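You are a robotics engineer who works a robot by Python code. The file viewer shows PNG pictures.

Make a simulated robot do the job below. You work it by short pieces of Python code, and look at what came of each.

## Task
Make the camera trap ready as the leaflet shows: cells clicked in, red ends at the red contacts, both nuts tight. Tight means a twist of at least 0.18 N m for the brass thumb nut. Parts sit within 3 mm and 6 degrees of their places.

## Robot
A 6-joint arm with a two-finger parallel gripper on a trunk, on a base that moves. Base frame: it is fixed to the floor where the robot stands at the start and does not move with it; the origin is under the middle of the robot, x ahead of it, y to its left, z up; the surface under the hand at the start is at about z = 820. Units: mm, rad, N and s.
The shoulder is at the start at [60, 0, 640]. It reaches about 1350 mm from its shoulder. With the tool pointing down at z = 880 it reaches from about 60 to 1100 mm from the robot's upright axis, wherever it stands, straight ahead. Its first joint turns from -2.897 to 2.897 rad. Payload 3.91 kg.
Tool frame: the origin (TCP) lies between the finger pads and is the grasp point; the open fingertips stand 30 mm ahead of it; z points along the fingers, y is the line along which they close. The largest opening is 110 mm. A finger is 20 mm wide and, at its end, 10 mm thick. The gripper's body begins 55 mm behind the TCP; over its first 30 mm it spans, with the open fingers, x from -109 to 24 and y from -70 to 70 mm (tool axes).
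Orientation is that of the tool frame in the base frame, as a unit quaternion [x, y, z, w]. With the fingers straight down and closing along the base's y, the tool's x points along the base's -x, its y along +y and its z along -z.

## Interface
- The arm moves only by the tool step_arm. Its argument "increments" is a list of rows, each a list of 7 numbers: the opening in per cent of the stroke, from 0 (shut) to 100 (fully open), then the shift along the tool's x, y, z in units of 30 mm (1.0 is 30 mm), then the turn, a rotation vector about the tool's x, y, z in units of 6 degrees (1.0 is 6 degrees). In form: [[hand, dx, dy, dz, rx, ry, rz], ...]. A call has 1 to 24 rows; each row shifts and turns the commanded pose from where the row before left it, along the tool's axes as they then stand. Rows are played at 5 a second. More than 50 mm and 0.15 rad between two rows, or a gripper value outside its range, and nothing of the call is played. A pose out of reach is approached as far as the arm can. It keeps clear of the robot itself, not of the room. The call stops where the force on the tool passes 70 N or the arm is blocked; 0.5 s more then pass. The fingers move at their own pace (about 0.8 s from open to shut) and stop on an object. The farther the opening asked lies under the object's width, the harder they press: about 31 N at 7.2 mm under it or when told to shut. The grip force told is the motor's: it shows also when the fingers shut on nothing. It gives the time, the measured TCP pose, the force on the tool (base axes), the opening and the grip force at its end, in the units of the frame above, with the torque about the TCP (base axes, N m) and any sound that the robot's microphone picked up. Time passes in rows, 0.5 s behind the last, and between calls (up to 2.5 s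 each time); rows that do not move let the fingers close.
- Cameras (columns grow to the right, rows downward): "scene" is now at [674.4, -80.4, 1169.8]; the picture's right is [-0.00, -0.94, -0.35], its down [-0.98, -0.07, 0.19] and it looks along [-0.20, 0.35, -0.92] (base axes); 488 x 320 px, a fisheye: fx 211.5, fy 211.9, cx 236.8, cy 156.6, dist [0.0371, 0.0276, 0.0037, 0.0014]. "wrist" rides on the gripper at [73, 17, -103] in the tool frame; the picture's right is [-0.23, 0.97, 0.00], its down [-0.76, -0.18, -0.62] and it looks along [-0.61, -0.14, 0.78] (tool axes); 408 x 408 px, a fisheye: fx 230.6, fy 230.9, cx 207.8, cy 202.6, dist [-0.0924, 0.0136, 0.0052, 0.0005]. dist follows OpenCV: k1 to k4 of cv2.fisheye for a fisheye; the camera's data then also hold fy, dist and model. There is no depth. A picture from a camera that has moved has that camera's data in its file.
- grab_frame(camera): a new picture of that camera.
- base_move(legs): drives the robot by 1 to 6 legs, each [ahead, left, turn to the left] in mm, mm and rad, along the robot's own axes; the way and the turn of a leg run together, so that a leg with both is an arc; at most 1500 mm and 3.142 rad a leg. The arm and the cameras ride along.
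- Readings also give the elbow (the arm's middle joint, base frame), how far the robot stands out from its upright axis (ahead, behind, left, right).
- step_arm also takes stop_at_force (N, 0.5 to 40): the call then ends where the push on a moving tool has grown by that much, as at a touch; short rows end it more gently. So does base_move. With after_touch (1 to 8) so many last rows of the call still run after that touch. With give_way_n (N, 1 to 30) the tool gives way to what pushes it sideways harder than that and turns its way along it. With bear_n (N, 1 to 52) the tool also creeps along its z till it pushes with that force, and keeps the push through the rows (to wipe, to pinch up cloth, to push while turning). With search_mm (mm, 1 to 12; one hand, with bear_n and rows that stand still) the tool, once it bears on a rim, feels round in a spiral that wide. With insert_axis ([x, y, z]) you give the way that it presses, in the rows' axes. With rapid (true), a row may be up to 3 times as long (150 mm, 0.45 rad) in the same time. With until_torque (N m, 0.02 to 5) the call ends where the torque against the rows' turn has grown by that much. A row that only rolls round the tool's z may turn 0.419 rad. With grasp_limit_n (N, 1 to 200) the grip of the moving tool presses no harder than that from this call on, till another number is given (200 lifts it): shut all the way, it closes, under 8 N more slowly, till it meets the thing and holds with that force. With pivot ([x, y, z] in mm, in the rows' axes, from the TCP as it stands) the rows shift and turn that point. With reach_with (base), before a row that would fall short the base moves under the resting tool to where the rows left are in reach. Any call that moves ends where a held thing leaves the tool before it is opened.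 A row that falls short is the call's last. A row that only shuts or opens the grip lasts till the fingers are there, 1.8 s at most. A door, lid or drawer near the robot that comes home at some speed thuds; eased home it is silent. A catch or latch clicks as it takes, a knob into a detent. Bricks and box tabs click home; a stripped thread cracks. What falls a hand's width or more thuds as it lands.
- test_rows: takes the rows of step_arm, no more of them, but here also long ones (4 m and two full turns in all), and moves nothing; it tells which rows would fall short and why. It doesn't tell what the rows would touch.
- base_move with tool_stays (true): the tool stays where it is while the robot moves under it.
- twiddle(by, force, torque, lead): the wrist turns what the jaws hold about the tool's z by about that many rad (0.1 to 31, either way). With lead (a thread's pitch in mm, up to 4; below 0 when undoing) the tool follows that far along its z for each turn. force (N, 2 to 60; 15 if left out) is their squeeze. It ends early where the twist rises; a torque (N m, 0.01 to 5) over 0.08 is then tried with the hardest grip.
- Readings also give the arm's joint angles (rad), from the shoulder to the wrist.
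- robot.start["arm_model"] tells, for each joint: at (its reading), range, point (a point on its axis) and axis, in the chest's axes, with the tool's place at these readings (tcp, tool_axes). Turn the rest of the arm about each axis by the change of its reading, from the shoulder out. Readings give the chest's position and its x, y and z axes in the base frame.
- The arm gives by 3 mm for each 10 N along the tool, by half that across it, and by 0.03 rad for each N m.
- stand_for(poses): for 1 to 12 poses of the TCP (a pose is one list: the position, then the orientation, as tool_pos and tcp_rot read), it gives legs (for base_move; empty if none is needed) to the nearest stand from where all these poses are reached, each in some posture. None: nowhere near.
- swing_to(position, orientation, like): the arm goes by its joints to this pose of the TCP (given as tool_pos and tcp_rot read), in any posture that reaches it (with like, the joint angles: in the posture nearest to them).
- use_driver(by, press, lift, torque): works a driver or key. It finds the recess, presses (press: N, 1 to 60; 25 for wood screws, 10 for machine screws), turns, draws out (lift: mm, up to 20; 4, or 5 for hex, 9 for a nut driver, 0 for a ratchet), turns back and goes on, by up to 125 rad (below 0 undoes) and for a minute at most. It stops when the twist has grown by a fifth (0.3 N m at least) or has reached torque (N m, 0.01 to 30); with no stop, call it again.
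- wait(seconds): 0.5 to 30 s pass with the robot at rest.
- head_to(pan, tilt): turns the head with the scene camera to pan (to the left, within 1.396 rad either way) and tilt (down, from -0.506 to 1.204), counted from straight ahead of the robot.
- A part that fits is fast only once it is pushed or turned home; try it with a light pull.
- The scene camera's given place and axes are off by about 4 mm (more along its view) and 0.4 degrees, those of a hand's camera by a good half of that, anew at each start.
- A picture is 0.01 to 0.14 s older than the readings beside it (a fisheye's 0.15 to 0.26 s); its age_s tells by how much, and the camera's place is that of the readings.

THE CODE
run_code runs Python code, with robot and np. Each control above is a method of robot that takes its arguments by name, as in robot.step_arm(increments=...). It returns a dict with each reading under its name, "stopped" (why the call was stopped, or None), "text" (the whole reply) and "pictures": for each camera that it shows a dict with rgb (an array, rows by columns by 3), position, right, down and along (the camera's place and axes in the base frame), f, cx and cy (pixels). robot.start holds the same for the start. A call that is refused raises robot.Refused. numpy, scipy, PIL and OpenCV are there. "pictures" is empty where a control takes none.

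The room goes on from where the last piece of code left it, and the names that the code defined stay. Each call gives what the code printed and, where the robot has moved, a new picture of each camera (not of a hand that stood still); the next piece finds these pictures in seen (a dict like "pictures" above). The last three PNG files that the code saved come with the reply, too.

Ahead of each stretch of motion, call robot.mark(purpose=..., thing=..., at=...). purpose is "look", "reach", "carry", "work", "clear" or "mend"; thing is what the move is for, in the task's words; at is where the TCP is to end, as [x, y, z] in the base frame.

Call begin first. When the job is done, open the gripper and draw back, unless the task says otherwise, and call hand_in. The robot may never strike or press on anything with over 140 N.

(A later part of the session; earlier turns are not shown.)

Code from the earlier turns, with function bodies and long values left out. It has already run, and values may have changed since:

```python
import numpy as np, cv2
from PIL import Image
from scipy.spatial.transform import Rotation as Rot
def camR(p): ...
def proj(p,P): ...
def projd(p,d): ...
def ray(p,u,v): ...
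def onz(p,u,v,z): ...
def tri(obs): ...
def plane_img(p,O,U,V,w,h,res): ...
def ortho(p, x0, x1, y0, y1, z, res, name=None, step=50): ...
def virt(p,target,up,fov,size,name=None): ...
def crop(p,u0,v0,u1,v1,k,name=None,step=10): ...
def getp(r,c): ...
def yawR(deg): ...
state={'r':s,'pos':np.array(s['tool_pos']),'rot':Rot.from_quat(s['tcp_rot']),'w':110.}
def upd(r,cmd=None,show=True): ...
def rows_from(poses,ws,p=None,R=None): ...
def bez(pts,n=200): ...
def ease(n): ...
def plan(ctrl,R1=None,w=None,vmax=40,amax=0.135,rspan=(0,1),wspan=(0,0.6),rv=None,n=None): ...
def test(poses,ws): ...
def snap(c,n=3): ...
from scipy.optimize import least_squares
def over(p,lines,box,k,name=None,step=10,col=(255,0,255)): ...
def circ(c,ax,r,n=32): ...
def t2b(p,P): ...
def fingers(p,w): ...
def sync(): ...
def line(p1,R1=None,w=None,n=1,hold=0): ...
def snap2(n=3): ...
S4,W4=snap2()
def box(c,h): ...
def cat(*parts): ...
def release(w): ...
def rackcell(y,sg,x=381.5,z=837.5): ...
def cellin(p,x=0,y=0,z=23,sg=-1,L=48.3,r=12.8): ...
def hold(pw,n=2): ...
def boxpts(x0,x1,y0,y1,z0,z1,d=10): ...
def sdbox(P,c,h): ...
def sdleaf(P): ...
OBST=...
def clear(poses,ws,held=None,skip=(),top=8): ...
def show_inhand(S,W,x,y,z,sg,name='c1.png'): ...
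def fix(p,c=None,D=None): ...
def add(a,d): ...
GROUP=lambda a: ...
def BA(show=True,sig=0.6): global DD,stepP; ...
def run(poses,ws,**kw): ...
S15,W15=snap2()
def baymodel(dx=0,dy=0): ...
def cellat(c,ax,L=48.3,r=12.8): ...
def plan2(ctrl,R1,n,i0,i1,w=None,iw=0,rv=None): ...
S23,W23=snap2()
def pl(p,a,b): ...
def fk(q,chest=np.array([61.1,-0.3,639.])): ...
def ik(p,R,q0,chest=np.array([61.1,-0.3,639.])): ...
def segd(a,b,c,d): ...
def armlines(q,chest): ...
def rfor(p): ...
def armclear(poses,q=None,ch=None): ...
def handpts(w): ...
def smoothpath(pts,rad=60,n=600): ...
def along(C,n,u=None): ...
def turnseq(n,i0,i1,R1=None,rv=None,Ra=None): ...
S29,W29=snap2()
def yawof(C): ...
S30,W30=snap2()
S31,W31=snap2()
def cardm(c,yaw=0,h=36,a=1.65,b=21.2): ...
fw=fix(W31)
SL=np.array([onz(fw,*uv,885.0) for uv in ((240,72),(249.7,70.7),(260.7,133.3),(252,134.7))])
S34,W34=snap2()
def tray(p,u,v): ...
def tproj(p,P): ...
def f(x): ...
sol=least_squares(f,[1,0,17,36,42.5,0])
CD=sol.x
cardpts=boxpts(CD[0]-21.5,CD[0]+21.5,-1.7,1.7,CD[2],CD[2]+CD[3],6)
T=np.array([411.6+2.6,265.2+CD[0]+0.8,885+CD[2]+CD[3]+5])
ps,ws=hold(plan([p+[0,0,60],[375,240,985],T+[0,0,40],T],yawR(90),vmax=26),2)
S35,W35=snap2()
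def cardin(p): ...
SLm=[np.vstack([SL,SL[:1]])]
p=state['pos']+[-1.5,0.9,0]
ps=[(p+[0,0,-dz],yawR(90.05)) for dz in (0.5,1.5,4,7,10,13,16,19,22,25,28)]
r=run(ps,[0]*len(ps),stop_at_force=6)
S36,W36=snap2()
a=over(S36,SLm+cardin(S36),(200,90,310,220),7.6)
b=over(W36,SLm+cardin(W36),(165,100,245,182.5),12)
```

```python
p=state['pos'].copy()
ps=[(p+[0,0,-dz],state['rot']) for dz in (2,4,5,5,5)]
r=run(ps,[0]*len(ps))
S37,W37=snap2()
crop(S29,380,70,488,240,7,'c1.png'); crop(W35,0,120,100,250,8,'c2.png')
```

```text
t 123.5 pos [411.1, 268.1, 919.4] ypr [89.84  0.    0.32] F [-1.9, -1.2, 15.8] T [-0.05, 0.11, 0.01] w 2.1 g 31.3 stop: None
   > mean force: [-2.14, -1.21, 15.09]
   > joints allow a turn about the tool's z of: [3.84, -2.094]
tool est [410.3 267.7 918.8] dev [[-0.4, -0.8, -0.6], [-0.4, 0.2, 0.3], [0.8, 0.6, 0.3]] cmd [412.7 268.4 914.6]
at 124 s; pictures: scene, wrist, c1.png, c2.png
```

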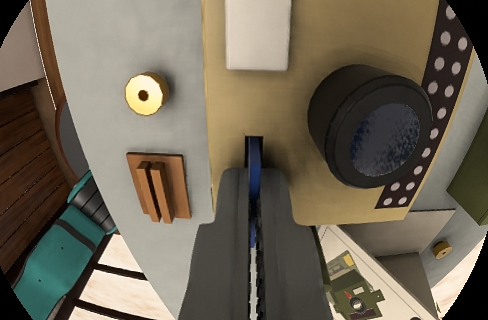

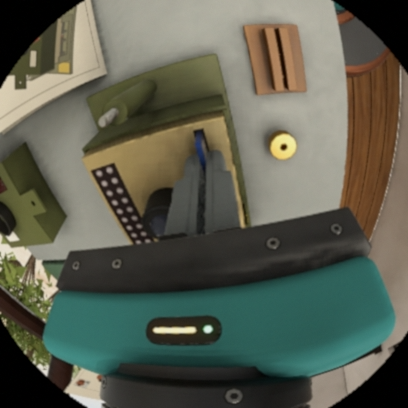

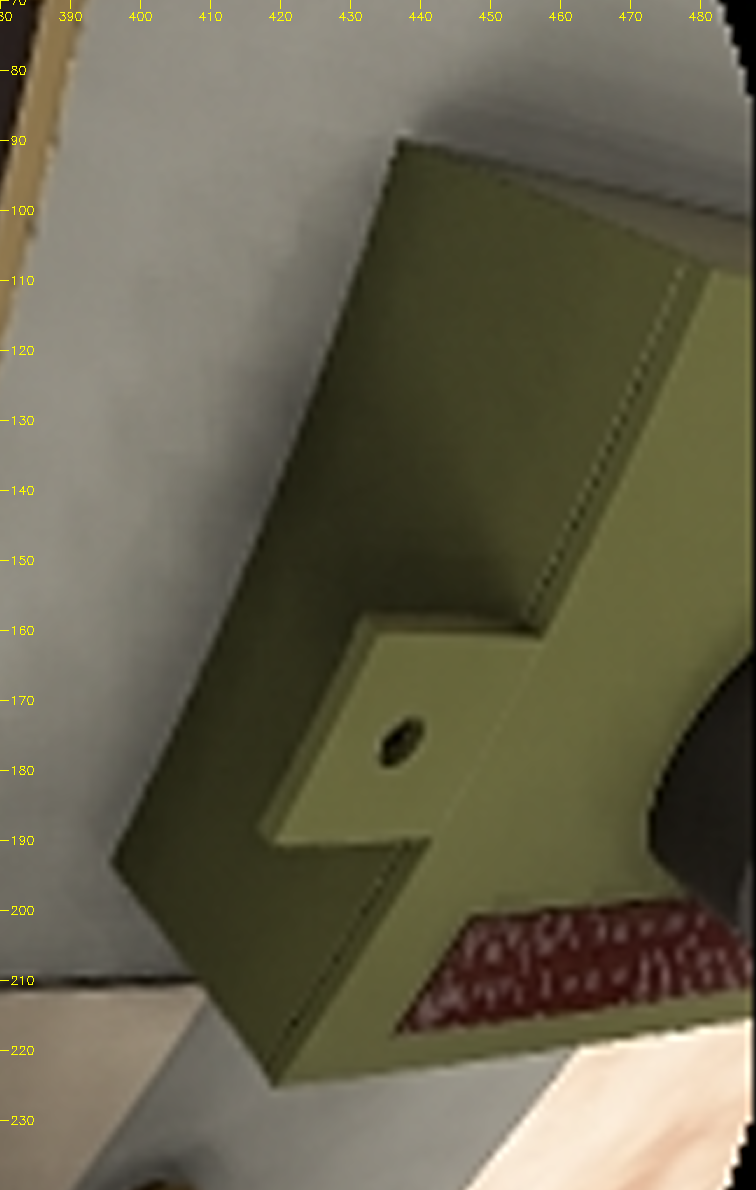

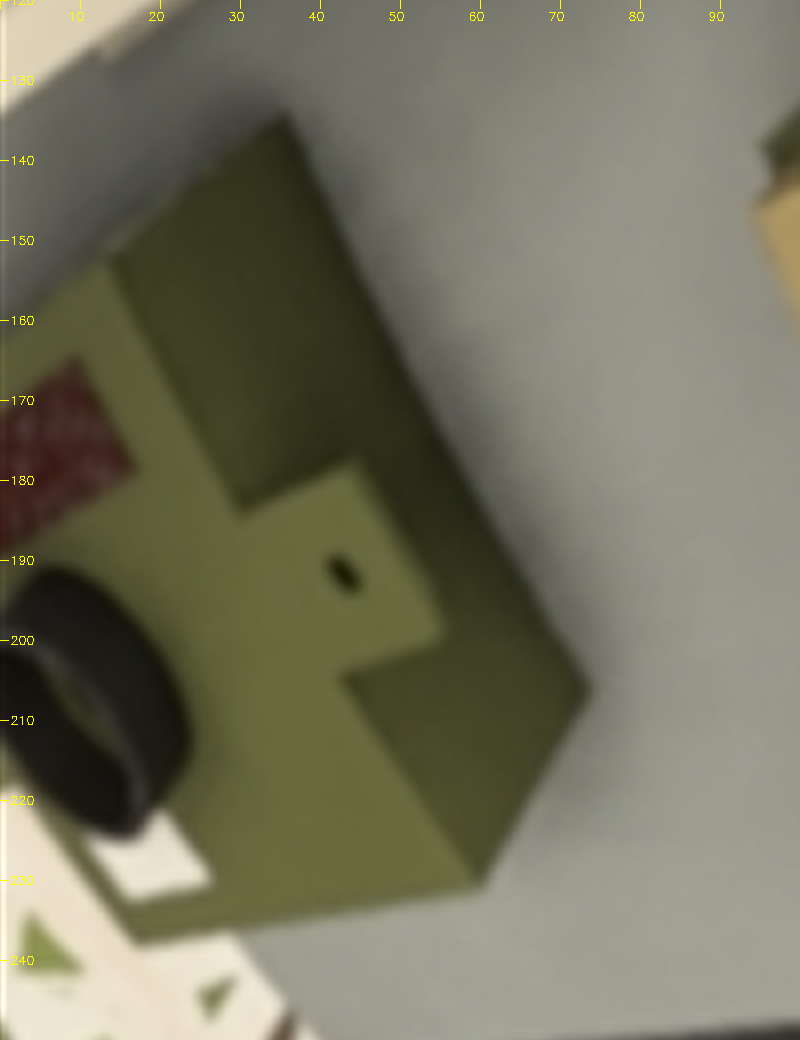

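```python
OBST['card']=lambda P:sdbox(P,[411.3,265.8,893],[2,21.5,9])
p0=state['pos'].copy()
T=np.array([707.,269.5,928])
rel=([(p0+[0,0,4.5],state['rot'])]*2,[0,14])
sv=dict(state); state['pos']=p0+[0,0,4.5]; state['w']=14
P=along(smoothpath([state['pos'],state['pos']+[0,0,55],[540,325,990],[690,335,985],T+[0,0,30],T],50),17)
ps,ws=hold((list(zip(P,turnseq(17,3,10,yawR(90)))),[14]*3+[70]*14),2)
print(np.linalg.norm(np.array(rows_from(ps,ws))[:,1:4],axis=1).max()); clear(ps,ws); armclear(ps+[(T+[0,0,-24],yawR(90))])
state.update(sv)
robot.mark(purpose='clear',thing='memory card',at=[411,268,970])
r=run(*rel)
robot.mark(purpose='reach',thing='cover',at=[704,269,905])
```

```text
1.0404140507246684
clearance: fing/card 4@0, fing/board 6@0, wcam/leaf 7@16, fing/cover 8@16, fing/wall- 29@0, fing/stud1 38@0, head/stud2 46@0, head/board 49@0
arm axis to leaflet [187, 193, 200, 195, 183, 174, 166, 158, 152, 147, 147, 148, 137, 119, 103, 93, 88, 88, 88, 73] upper arm x max 105 joint margin 0.50 q [-0.39  0.2   0.    1.64  0.    1.3  -1.18]
t 124.4 pos [410.6, 267.2, 918.4] ypr [90.    0.   -0.16] F [-0.8, -0.3, -0.9] T [0.0, -0.01, 0.0] w 14.0 g 0.0 stop: None
   > joints allow a turn about the tool's z of: [3.84, -2.094]
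at 124 s; pictures: scene, wrist
```

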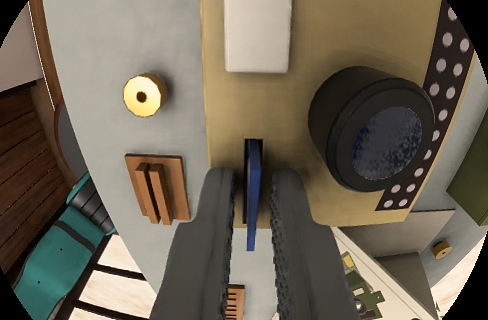

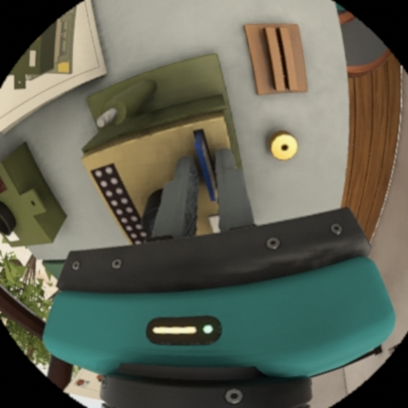

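```python
P=along(smoothpath([state['pos'],state['pos']+[0,0,60],[540,330,990],[700,345,985],T+[0,0,25],T],50),17)
ps,ws=hold((list(zip(P,turnseq(17,4,12,yawR(102)))),[14]*4+[72]*13),2)
clear(ps,ws); armclear(ps+[(T+[0,0,-24],yawR(102))])
r=run(ps,ws)
S38,W38=snap2()
crop(S38,0,0,488,320,3.8,'c1.png',20); crop(W38,30,20,380,260,5,'c2.png',10)
```

```text
clearance: fing/card 4@0, fing/board 6@0, fing/cover 7@16, wcam/leaf 23@16, fing/wall- 29@0, fing/stud1 38@0, body/leaf 46@15, head/stud2 46@0
arm axis to leaflet [187, 194, 201, 198, 186, 176, 169, 163, 157, 154, 156, 159, 142, 121, 105, 93, 88, 88, 88, 73] upper arm x max 106 joint margin 0.50 q [-0.39  0.2   0.    1.64  0.    1.3  -1.39]
t 128.9 pos [703.3, 270.2, 928.8] ypr [102.18   0.18  -0.14] F [0.6, -0.5, 1.0] T [-0.02, -0.01, 0.03] w 72.1 g 0.1 stop: None
   > mean force: [0.22, 0.18, 0.32]
   > joints allow a turn about the tool's z of: [4.363, -1.571]
tool est [702.5 269.8 927.6] dev [[-0.2, -0.8, -1.2], [-0.3, -0.3, 0.4], [0.5, 1.1, 0.9]] cmd [707.  269.5 928. ]
at 129 s; pictures: scene, wrist, c1.png, c2.png
```

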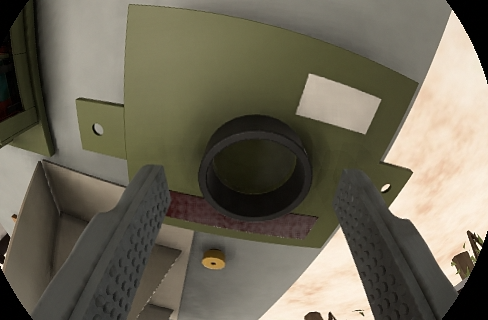

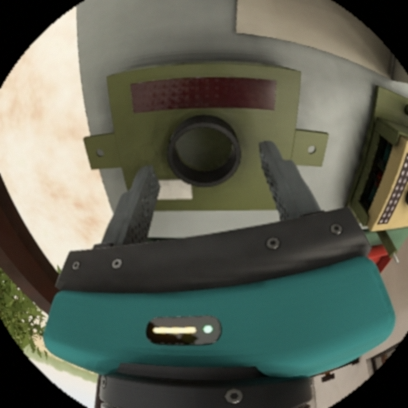

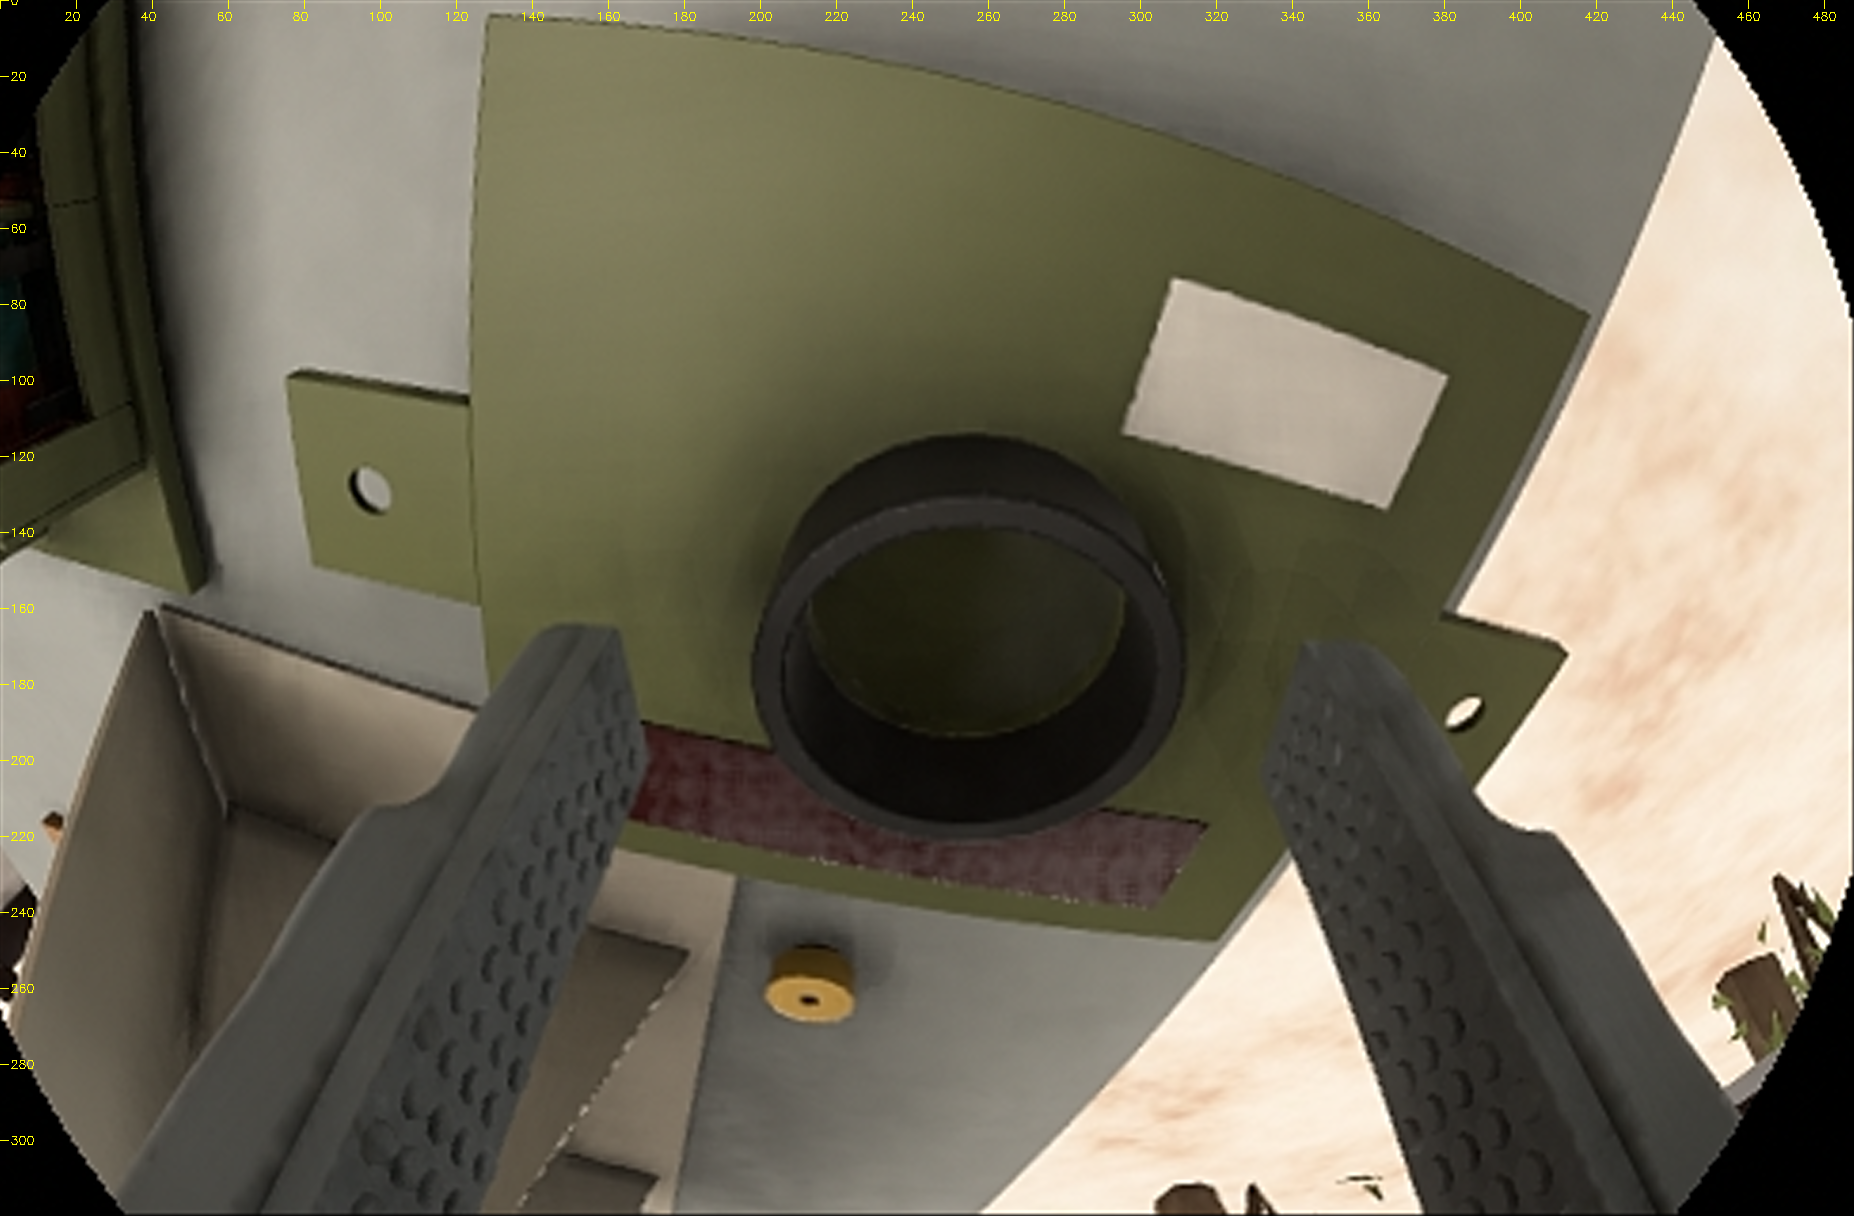

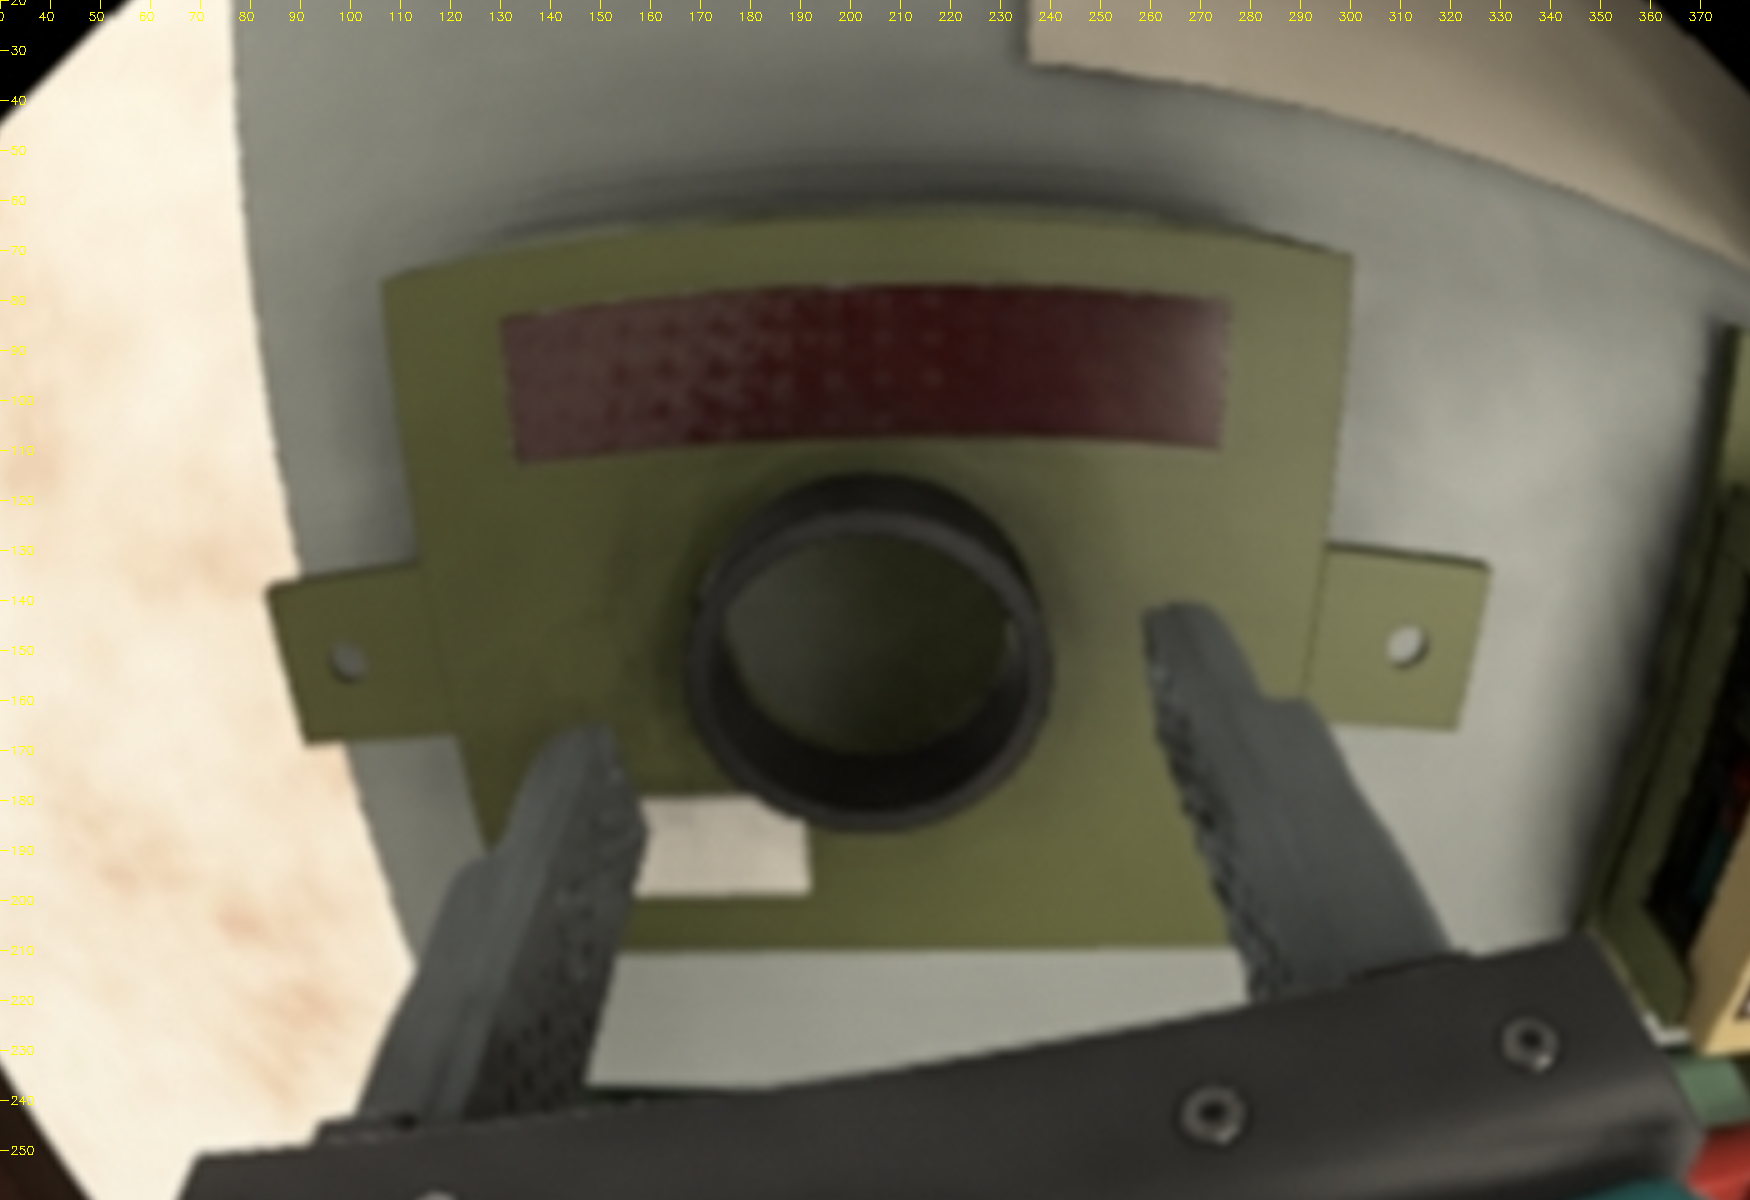

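```python
fs,fw=fix(S38),fix(W38)
H1,e1=tri([(fs,97.3,129),(fw,311.5,149.5)]); H2,e2=tri([(fs,385.5,188),(fw,99.5,152.7)]); print(H1.round(1),H2.round(1),e1,e2,np.linalg.norm(H1-H2).round(1),np.degrees(np.arctan2(*(H2-H1)[[1,0]])).round(2))
print('corner',tri([(fs,320,247.5),(fw,106.5,76.3)]))
def fitcirc(obs,x0):
    f=lambda x:[np.linalg.norm(onz(p,u,v,x[2])[:2]-x[:2])-x[3] for p,u,v in obs]
    sol=least_squares(f,x0); return sol.x,sol.fun
HD,e=fitcirc([(fs,*uv) for uv in ((198,177),(312.5,173),(256,130),(253,221))]+[(fw,*uv) for uv in ((166.5,155),(240.7,154),(203,122),(204,186.7))],[704,269,888,26]); print(HD.round(1),e.round(1))
print('hole dia',np.linalg.norm(onz(fs,91.7,127,H1[2])-onz(fs,103,131,H1[2])).round(1),np.linalg.norm(onz(fs,96,122.5,H1[2])-onz(fs,99,135.7,H1[2])).round(1))
zg=(H1[2]+H2[2])/2+4+30
T=np.array([HD[0],HD[1],zg])+(state['pos']-S38['tp'])*[0.85,0.85,0.5]; print(T)
robot.mark(purpose='reach',thing='cover',at=[HD[0],HD[1],zg])
ps,ws=hold(plan([T+[0,0,14],T],yawR(102),w=66,vmax=14),2); armclear(ps)
r=run(ps,ws)
S39,W39=snap2()
L_=[circ(HD[:3],[0,0,1],HD[3]),circ(H1,[0,0,1],3.5),circ(H2,[0,0,1],3.5)]
a=over(S39,L_+fingers(S39,66),(40,100,430,280),4.6); b=over(W39,L_+fingers(W39,66),(60,110,359,230),6); Image.fromarray(np.vstack([a[:,:1790],b[:,:1790]])).save('c1.png')
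```

```text
[616.5 267.4 872.6] [792.5 267.3 872.2] [array([-0.4, -0. ]), array([-0.3, -0.1])] [array([0.6, 0.1]), array([ 0.4, -0.3])] 175.9 -0.03
corner (array([774.48285188, 203.29875373, 872.11267393]), [array([0.3, 0.1]), array([ 0.2, -0.1])])
[704.6 267.4 890.1  25.5] [-0.   0.1 -0.3 -0.2  0.2  0.3 -0.1  0. ]
hole dia 7.7 8.0
[708.41423569 267.17505255 906.60006328]
arm axis to leaflet [79, 72, 72, 72] upper arm x max 108 joint margin 0.68 q [-0.39  0.2   0.    1.64  0.    1.3  -1.39]
t 129.8 pos [704.8, 266.2, 907.1] ypr [102.18   0.18  -0.14] F [0.3, 0.4, -0.1] T [0.04, 0.01, 0.02] w 66.1 g 0.1 stop: None
   > mean force: [-0.2, 0.03, -1.04]
   > joints allow a turn about the tool's z of: [4.363, -1.571]
tool est [704.6 266.4 906.2] dev [[0.2, -0.2, -0.9], [-0.6, -0.7, 0.5], [0.4, 0.8, 0.3]] cmd [708.4 267.2 906.6]
at 130 s; pictures: scene, wrist, c1.png
```

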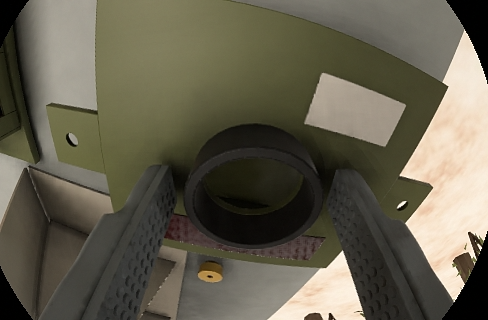

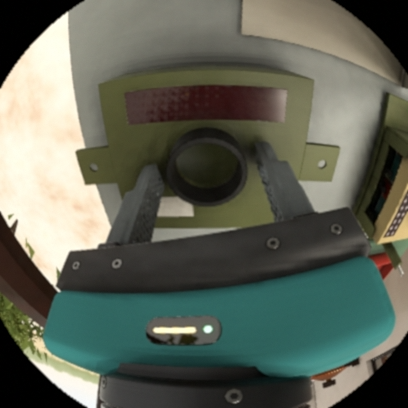

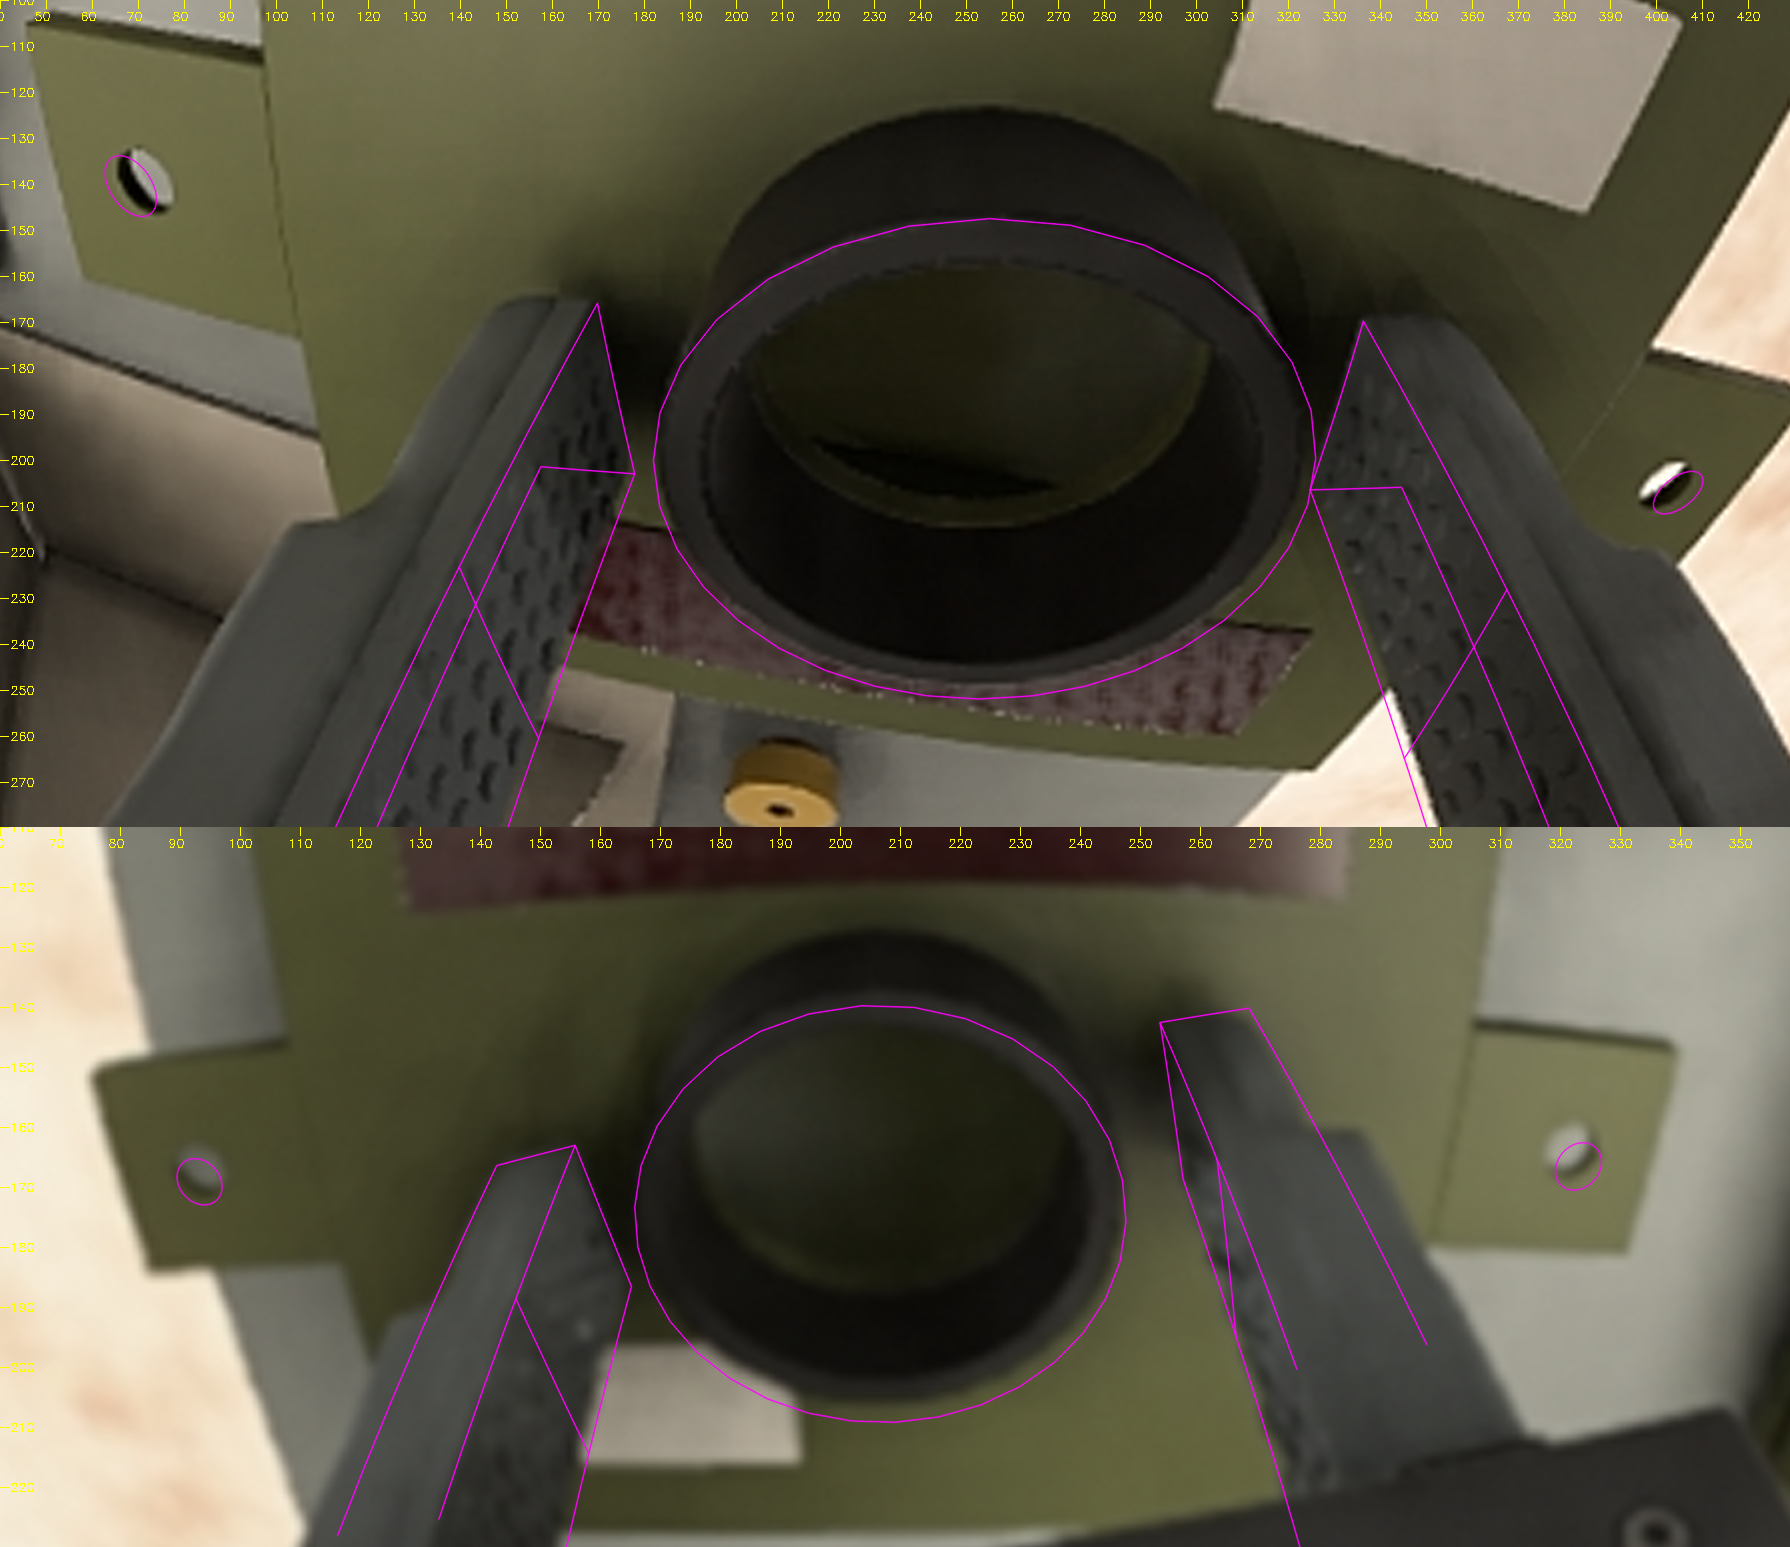

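```python
robot.mark(purpose='reach',thing='cover',at=[704.6,267,906])
r=release(0)
Rc=yawR(102); cv=np.vstack([boxpts(-70,70,-66,66,-89.5,-35.5),boxpts(-103,103,-17,17,-39,-35.5)])
coverpts=Rc.inv().apply(cv)
if 'cover' in OBST: del OBST['cover']
T=np.array([452.,299.5,985])
P=along(smoothpath([state['pos'],state['pos']+[0,15,85],[640,335,1030],[452,303,1045],T],55),22)
ps,ws=hold((list(zip(P,turnseq(22,5,17,yawR(192)))),[0]*22),2)
R_=np.array(rows_from(ps,ws)); print(np.linalg.norm(R_[:,1:4],axis=1).max(),np.linalg.norm(R_[:,4:],axis=1).max())
clear(ps,[51]*len(ps),coverpts,skip=('table',)); armclear(ps); test(ps,ws)
```

```text
t 130.8 pos [705.2, 265.8, 907.2] ypr [102.18   0.18  -0.14] F [-0.5, -1.0, 0.2] T [-0.03, 0.3, -0.02] w 51.5 g 30.9 stop: None
   > mean force: [-0.51, 0.17, 0.08]
   > joints allow a turn about the tool's z of: [4.363, -1.571]
0.7735341908293716 1.2500000000000013
clearance: held/board -12@21, held/card 1@20, held/stud2 7@19, held/stud1 9@21, held/leaf 17@0, wcam/leaf 21@0, held/wall+ 24@21, held/wall- 24@21
arm axis to leaflet [76, 83, 92, 104, 117, 120, 125, 134, 143, 149, 155, 159, 166, 175, 187, 199, 211, 215, 210, 205, 201, 199, 199, 199] upper arm x max 108 joint margin 0.29 q [-0.65 -0.17  0.    1.9   0.    1.41 -2.7 ]
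every row is in reach
at 131 s; pictures: scene, wrist
```

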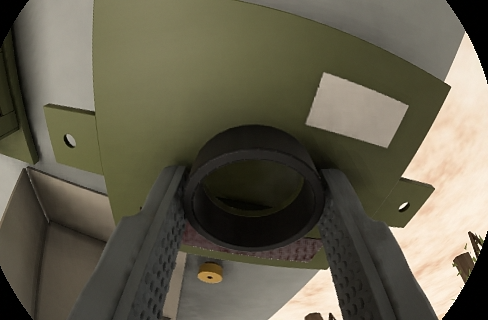

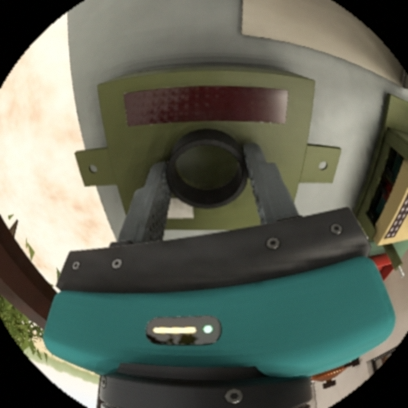

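```python
P=along(smoothpath([state['pos'],state['pos']+[0,15,85],[640,335,1035],[452,299.5,1052],T],50),22)
ps,ws=hold((list(zip(P,turnseq(22,4,16,yawR(192)))),[0]*22),2)
clear(ps,[51]*len(ps),coverpts,skip=('table','board','card'))
robot.mark(purpose='carry',thing='cover',at=[449.3,298.9,985])
r=run(ps,ws)
S40,W40=snap2()
ST=[np.array([449.4,211.4,923]),np.array([449.2,386.4,923.5])]
L_=[circ(c,[0,0,1],2.7) for c in ST]+[circ(c-[0,0,15.5],[0,0,1],9) for c in ST]
over(S40,L_,(0,40,488,300),3.8,'c1.png',20); over(W40,L_,(40,60,370,240),5.5,'c2.png')
```

```text
clearance: held/stud2 8@20, held/stud1 9@20, held/leaf 17@0, wcam/leaf 21@0, held/wall+ 24@21, held/wall- 24@21, body/leaf 44@0, held/rail 50@4
t 135.8 pos [448.7, 299.3, 984.5] ypr [-167.95    0.32    0.26] F [0.4, -0.3, -4.2] T [-0.02, 0.01, 0.02] w 51.6 g 31.0 stop: None
   > mean force: [-0.21, -0.43, -4.58]
   > joints allow a turn about the tool's z of: [5.585, -0.175]
tool est [448.4 298.6 984.4] dev [[0.4, -0.6, -0.1], [-0.2, -0.4, 0.4], [-0.2, 1.1, -0.3]] cmd [452.  299.5 985. ]
at 136 s; pictures: scene, wrist, c1.png, c2.png
```

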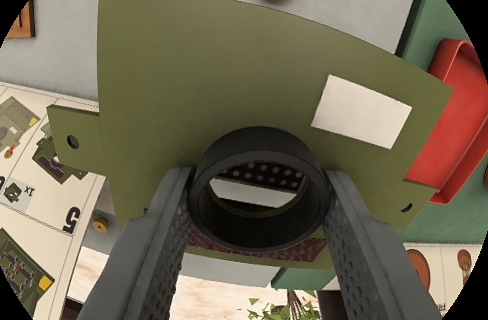

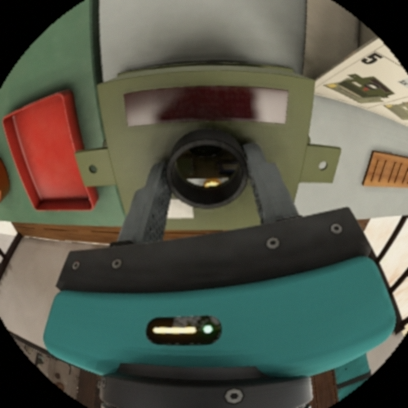

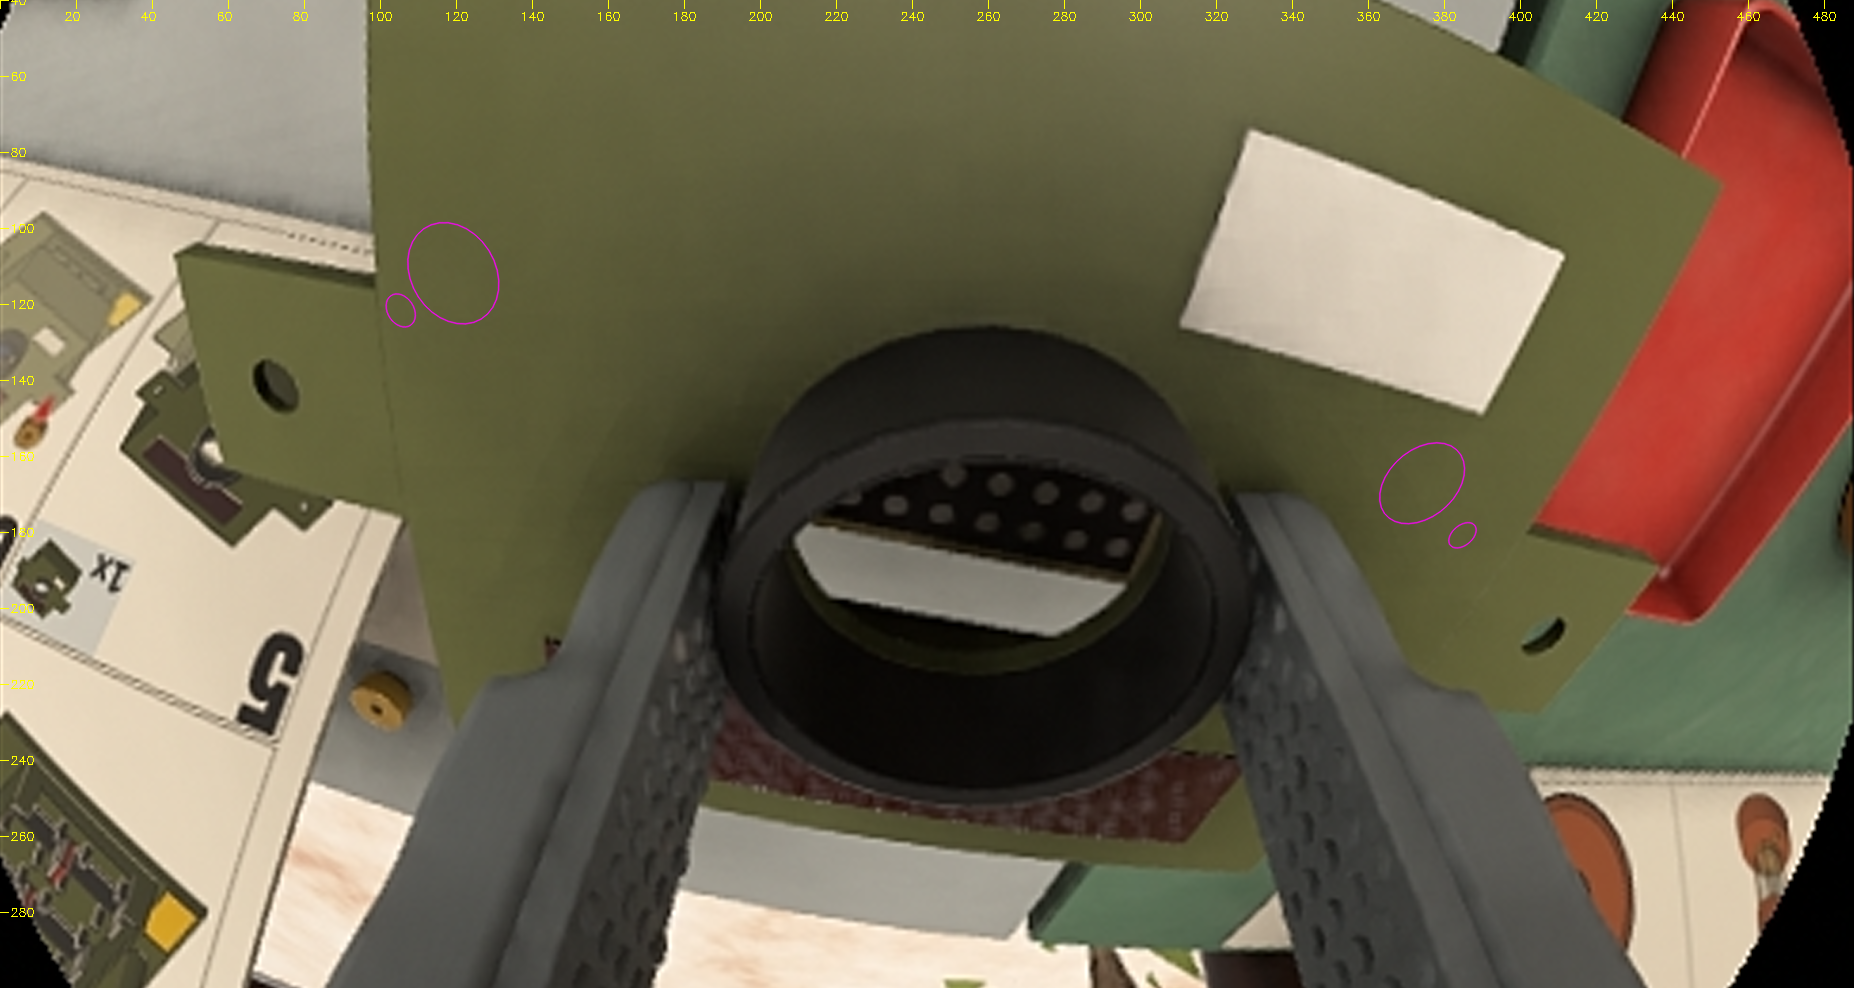

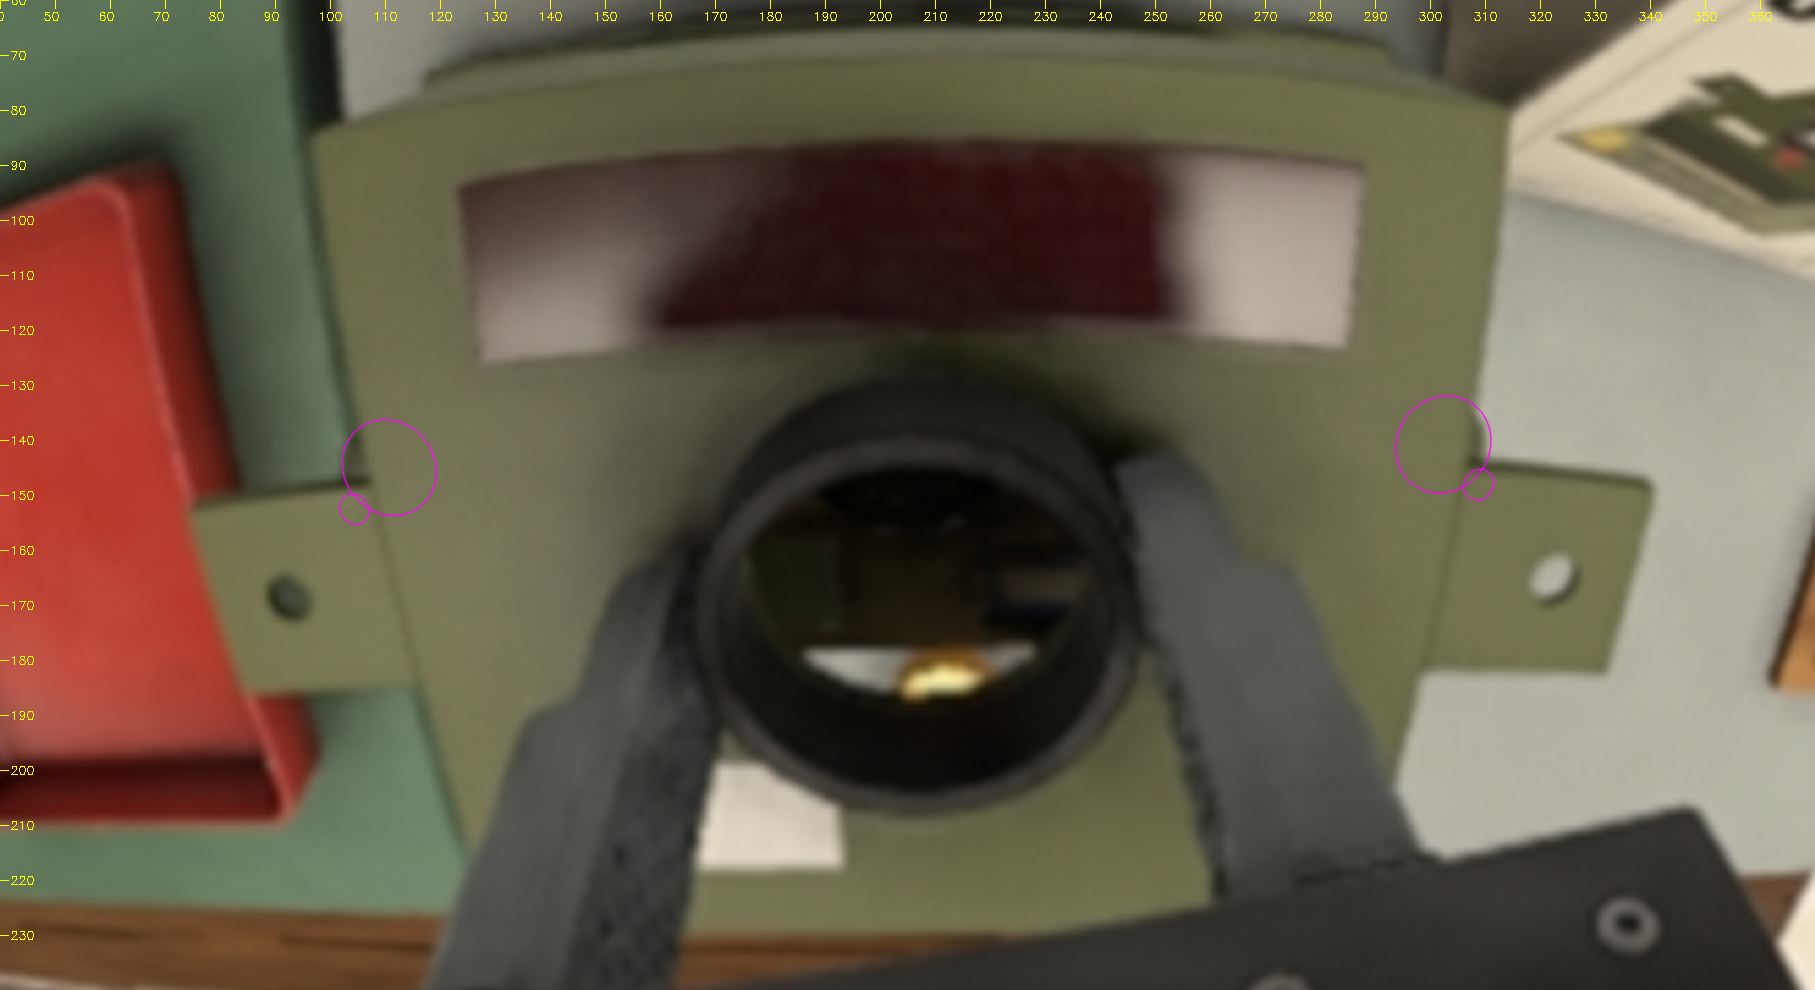

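```python
fs,fw=fix(S40),fix(W40)
H1,e1=tri([(fs,72.5,141.5),(fw,322.7,165.3)]); H2,e2=tri([(fs,406,207.3),(fw,92.5,168.7)]); print(H1.round(1),H2.round(1),e1,e2,np.linalg.norm(H1-H2).round(1))
Rt=Rot.from_quat(S40['tq']); HT=[Rt.inv().apply(h-S40['tp']) for h in (H1,H2)]; print('in tool',np.round(HT,1))
print('corner',tri([(fs,331.5,268.7),(fw,97,84)]))
print('white',tri([(fs,328.7,73.7),(fw,193.3,218)]))
# studs as seen in later close pictures
for nm,p,uv in (('W29',W29,(168.7,41.2)),('W30',W30,(162.8,36.2)),('W15',W15,(240.5,90.5))):
    print(nm,onz(fix(p),*uv,923).round(1))
print('W23',onz(fix(W23),244,90,923.5).round(1),'W4',onz(fix(W4),137.3,102.8,923.5).round(1))
print('plate edge',onz(fw,117,73,825.5).round(1),onz(fw,291.5,68.5,825.5).round(1),'wall',onz(fw,117,73,871).round(1),onz(fw,291.5,68.5,871).round(1))
print('leds',[onz(fs,*uv,885.5).round(1).tolist() for uv in ((294.3,184),(298.5,174.5),(235.7,173))])
```

```text
[448.1 210.1 950.3] [448.3 386.5 949.3] [array([-0.3, -0. ]), array([-0.1, -0.1])] [array([0.3, 0.1]), array([ 0.2, -0.2])] 176.4
in tool [[-19.   86.4  34.4]
 [ 18.  -86.1  34.8]]
corner (array([512.50276085, 369.83573395, 948.65136048]), [array([-1.3, -0.3]), array([-1.2,  0.8])])
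white (array([398.90506998, 310.15521356, 951.27141118]), [array([-0.2,  0. ]), array([-0.,  0.])])
W29 [449.4 211.6 923. ]
W30 [449.4 211.5 923. ]
W15 [448.7 211.7 923. ]
W23 [449.4 386.9 923.5] W4 [449.1 386.3 923.5]
plate edge [512.4 403.3 825.5] [512.5 198.1 825.5] wall [514.2 384.8 871. ] [514.4 215.  871. ]
leds [[491.7, 343.6, 885.5], [481.8, 343.5, 885.5], [492.2, 294.5, 885.5]]
at 136 s; pictures: none, as the robot has not moved
```

```python
import inspect
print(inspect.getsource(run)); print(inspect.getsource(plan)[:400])
S,W=snap2()
Image.fromarray(cv2.resize(S['rgb'],None,fx=3,fy=3,interpolation=cv2.INTER_CUBIC)).save('s.png')
Image.fromarray(cv2.resize(W['rgb'],None,fx=3,fy=3,interpolation=cv2.INTER_CUBIC)).save('w.png')
```

```text
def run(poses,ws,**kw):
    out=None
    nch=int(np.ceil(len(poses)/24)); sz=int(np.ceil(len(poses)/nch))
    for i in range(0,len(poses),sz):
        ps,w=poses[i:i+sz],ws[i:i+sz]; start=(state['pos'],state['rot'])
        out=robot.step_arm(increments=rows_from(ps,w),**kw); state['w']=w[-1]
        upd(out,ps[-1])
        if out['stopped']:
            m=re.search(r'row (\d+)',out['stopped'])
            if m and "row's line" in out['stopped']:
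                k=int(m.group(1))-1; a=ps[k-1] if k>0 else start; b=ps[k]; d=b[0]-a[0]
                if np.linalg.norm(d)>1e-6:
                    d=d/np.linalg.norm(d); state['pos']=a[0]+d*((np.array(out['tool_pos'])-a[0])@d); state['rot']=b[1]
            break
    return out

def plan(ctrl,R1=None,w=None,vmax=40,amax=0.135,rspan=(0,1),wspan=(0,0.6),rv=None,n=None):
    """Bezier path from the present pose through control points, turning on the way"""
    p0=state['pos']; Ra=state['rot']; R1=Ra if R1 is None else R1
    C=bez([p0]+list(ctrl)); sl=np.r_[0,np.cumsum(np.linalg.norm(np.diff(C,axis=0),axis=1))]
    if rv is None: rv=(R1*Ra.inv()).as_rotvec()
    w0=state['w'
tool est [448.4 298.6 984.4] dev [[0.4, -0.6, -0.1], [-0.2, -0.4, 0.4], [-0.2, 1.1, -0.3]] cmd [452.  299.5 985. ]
at 136 s; pictures: s.png, w.png
```

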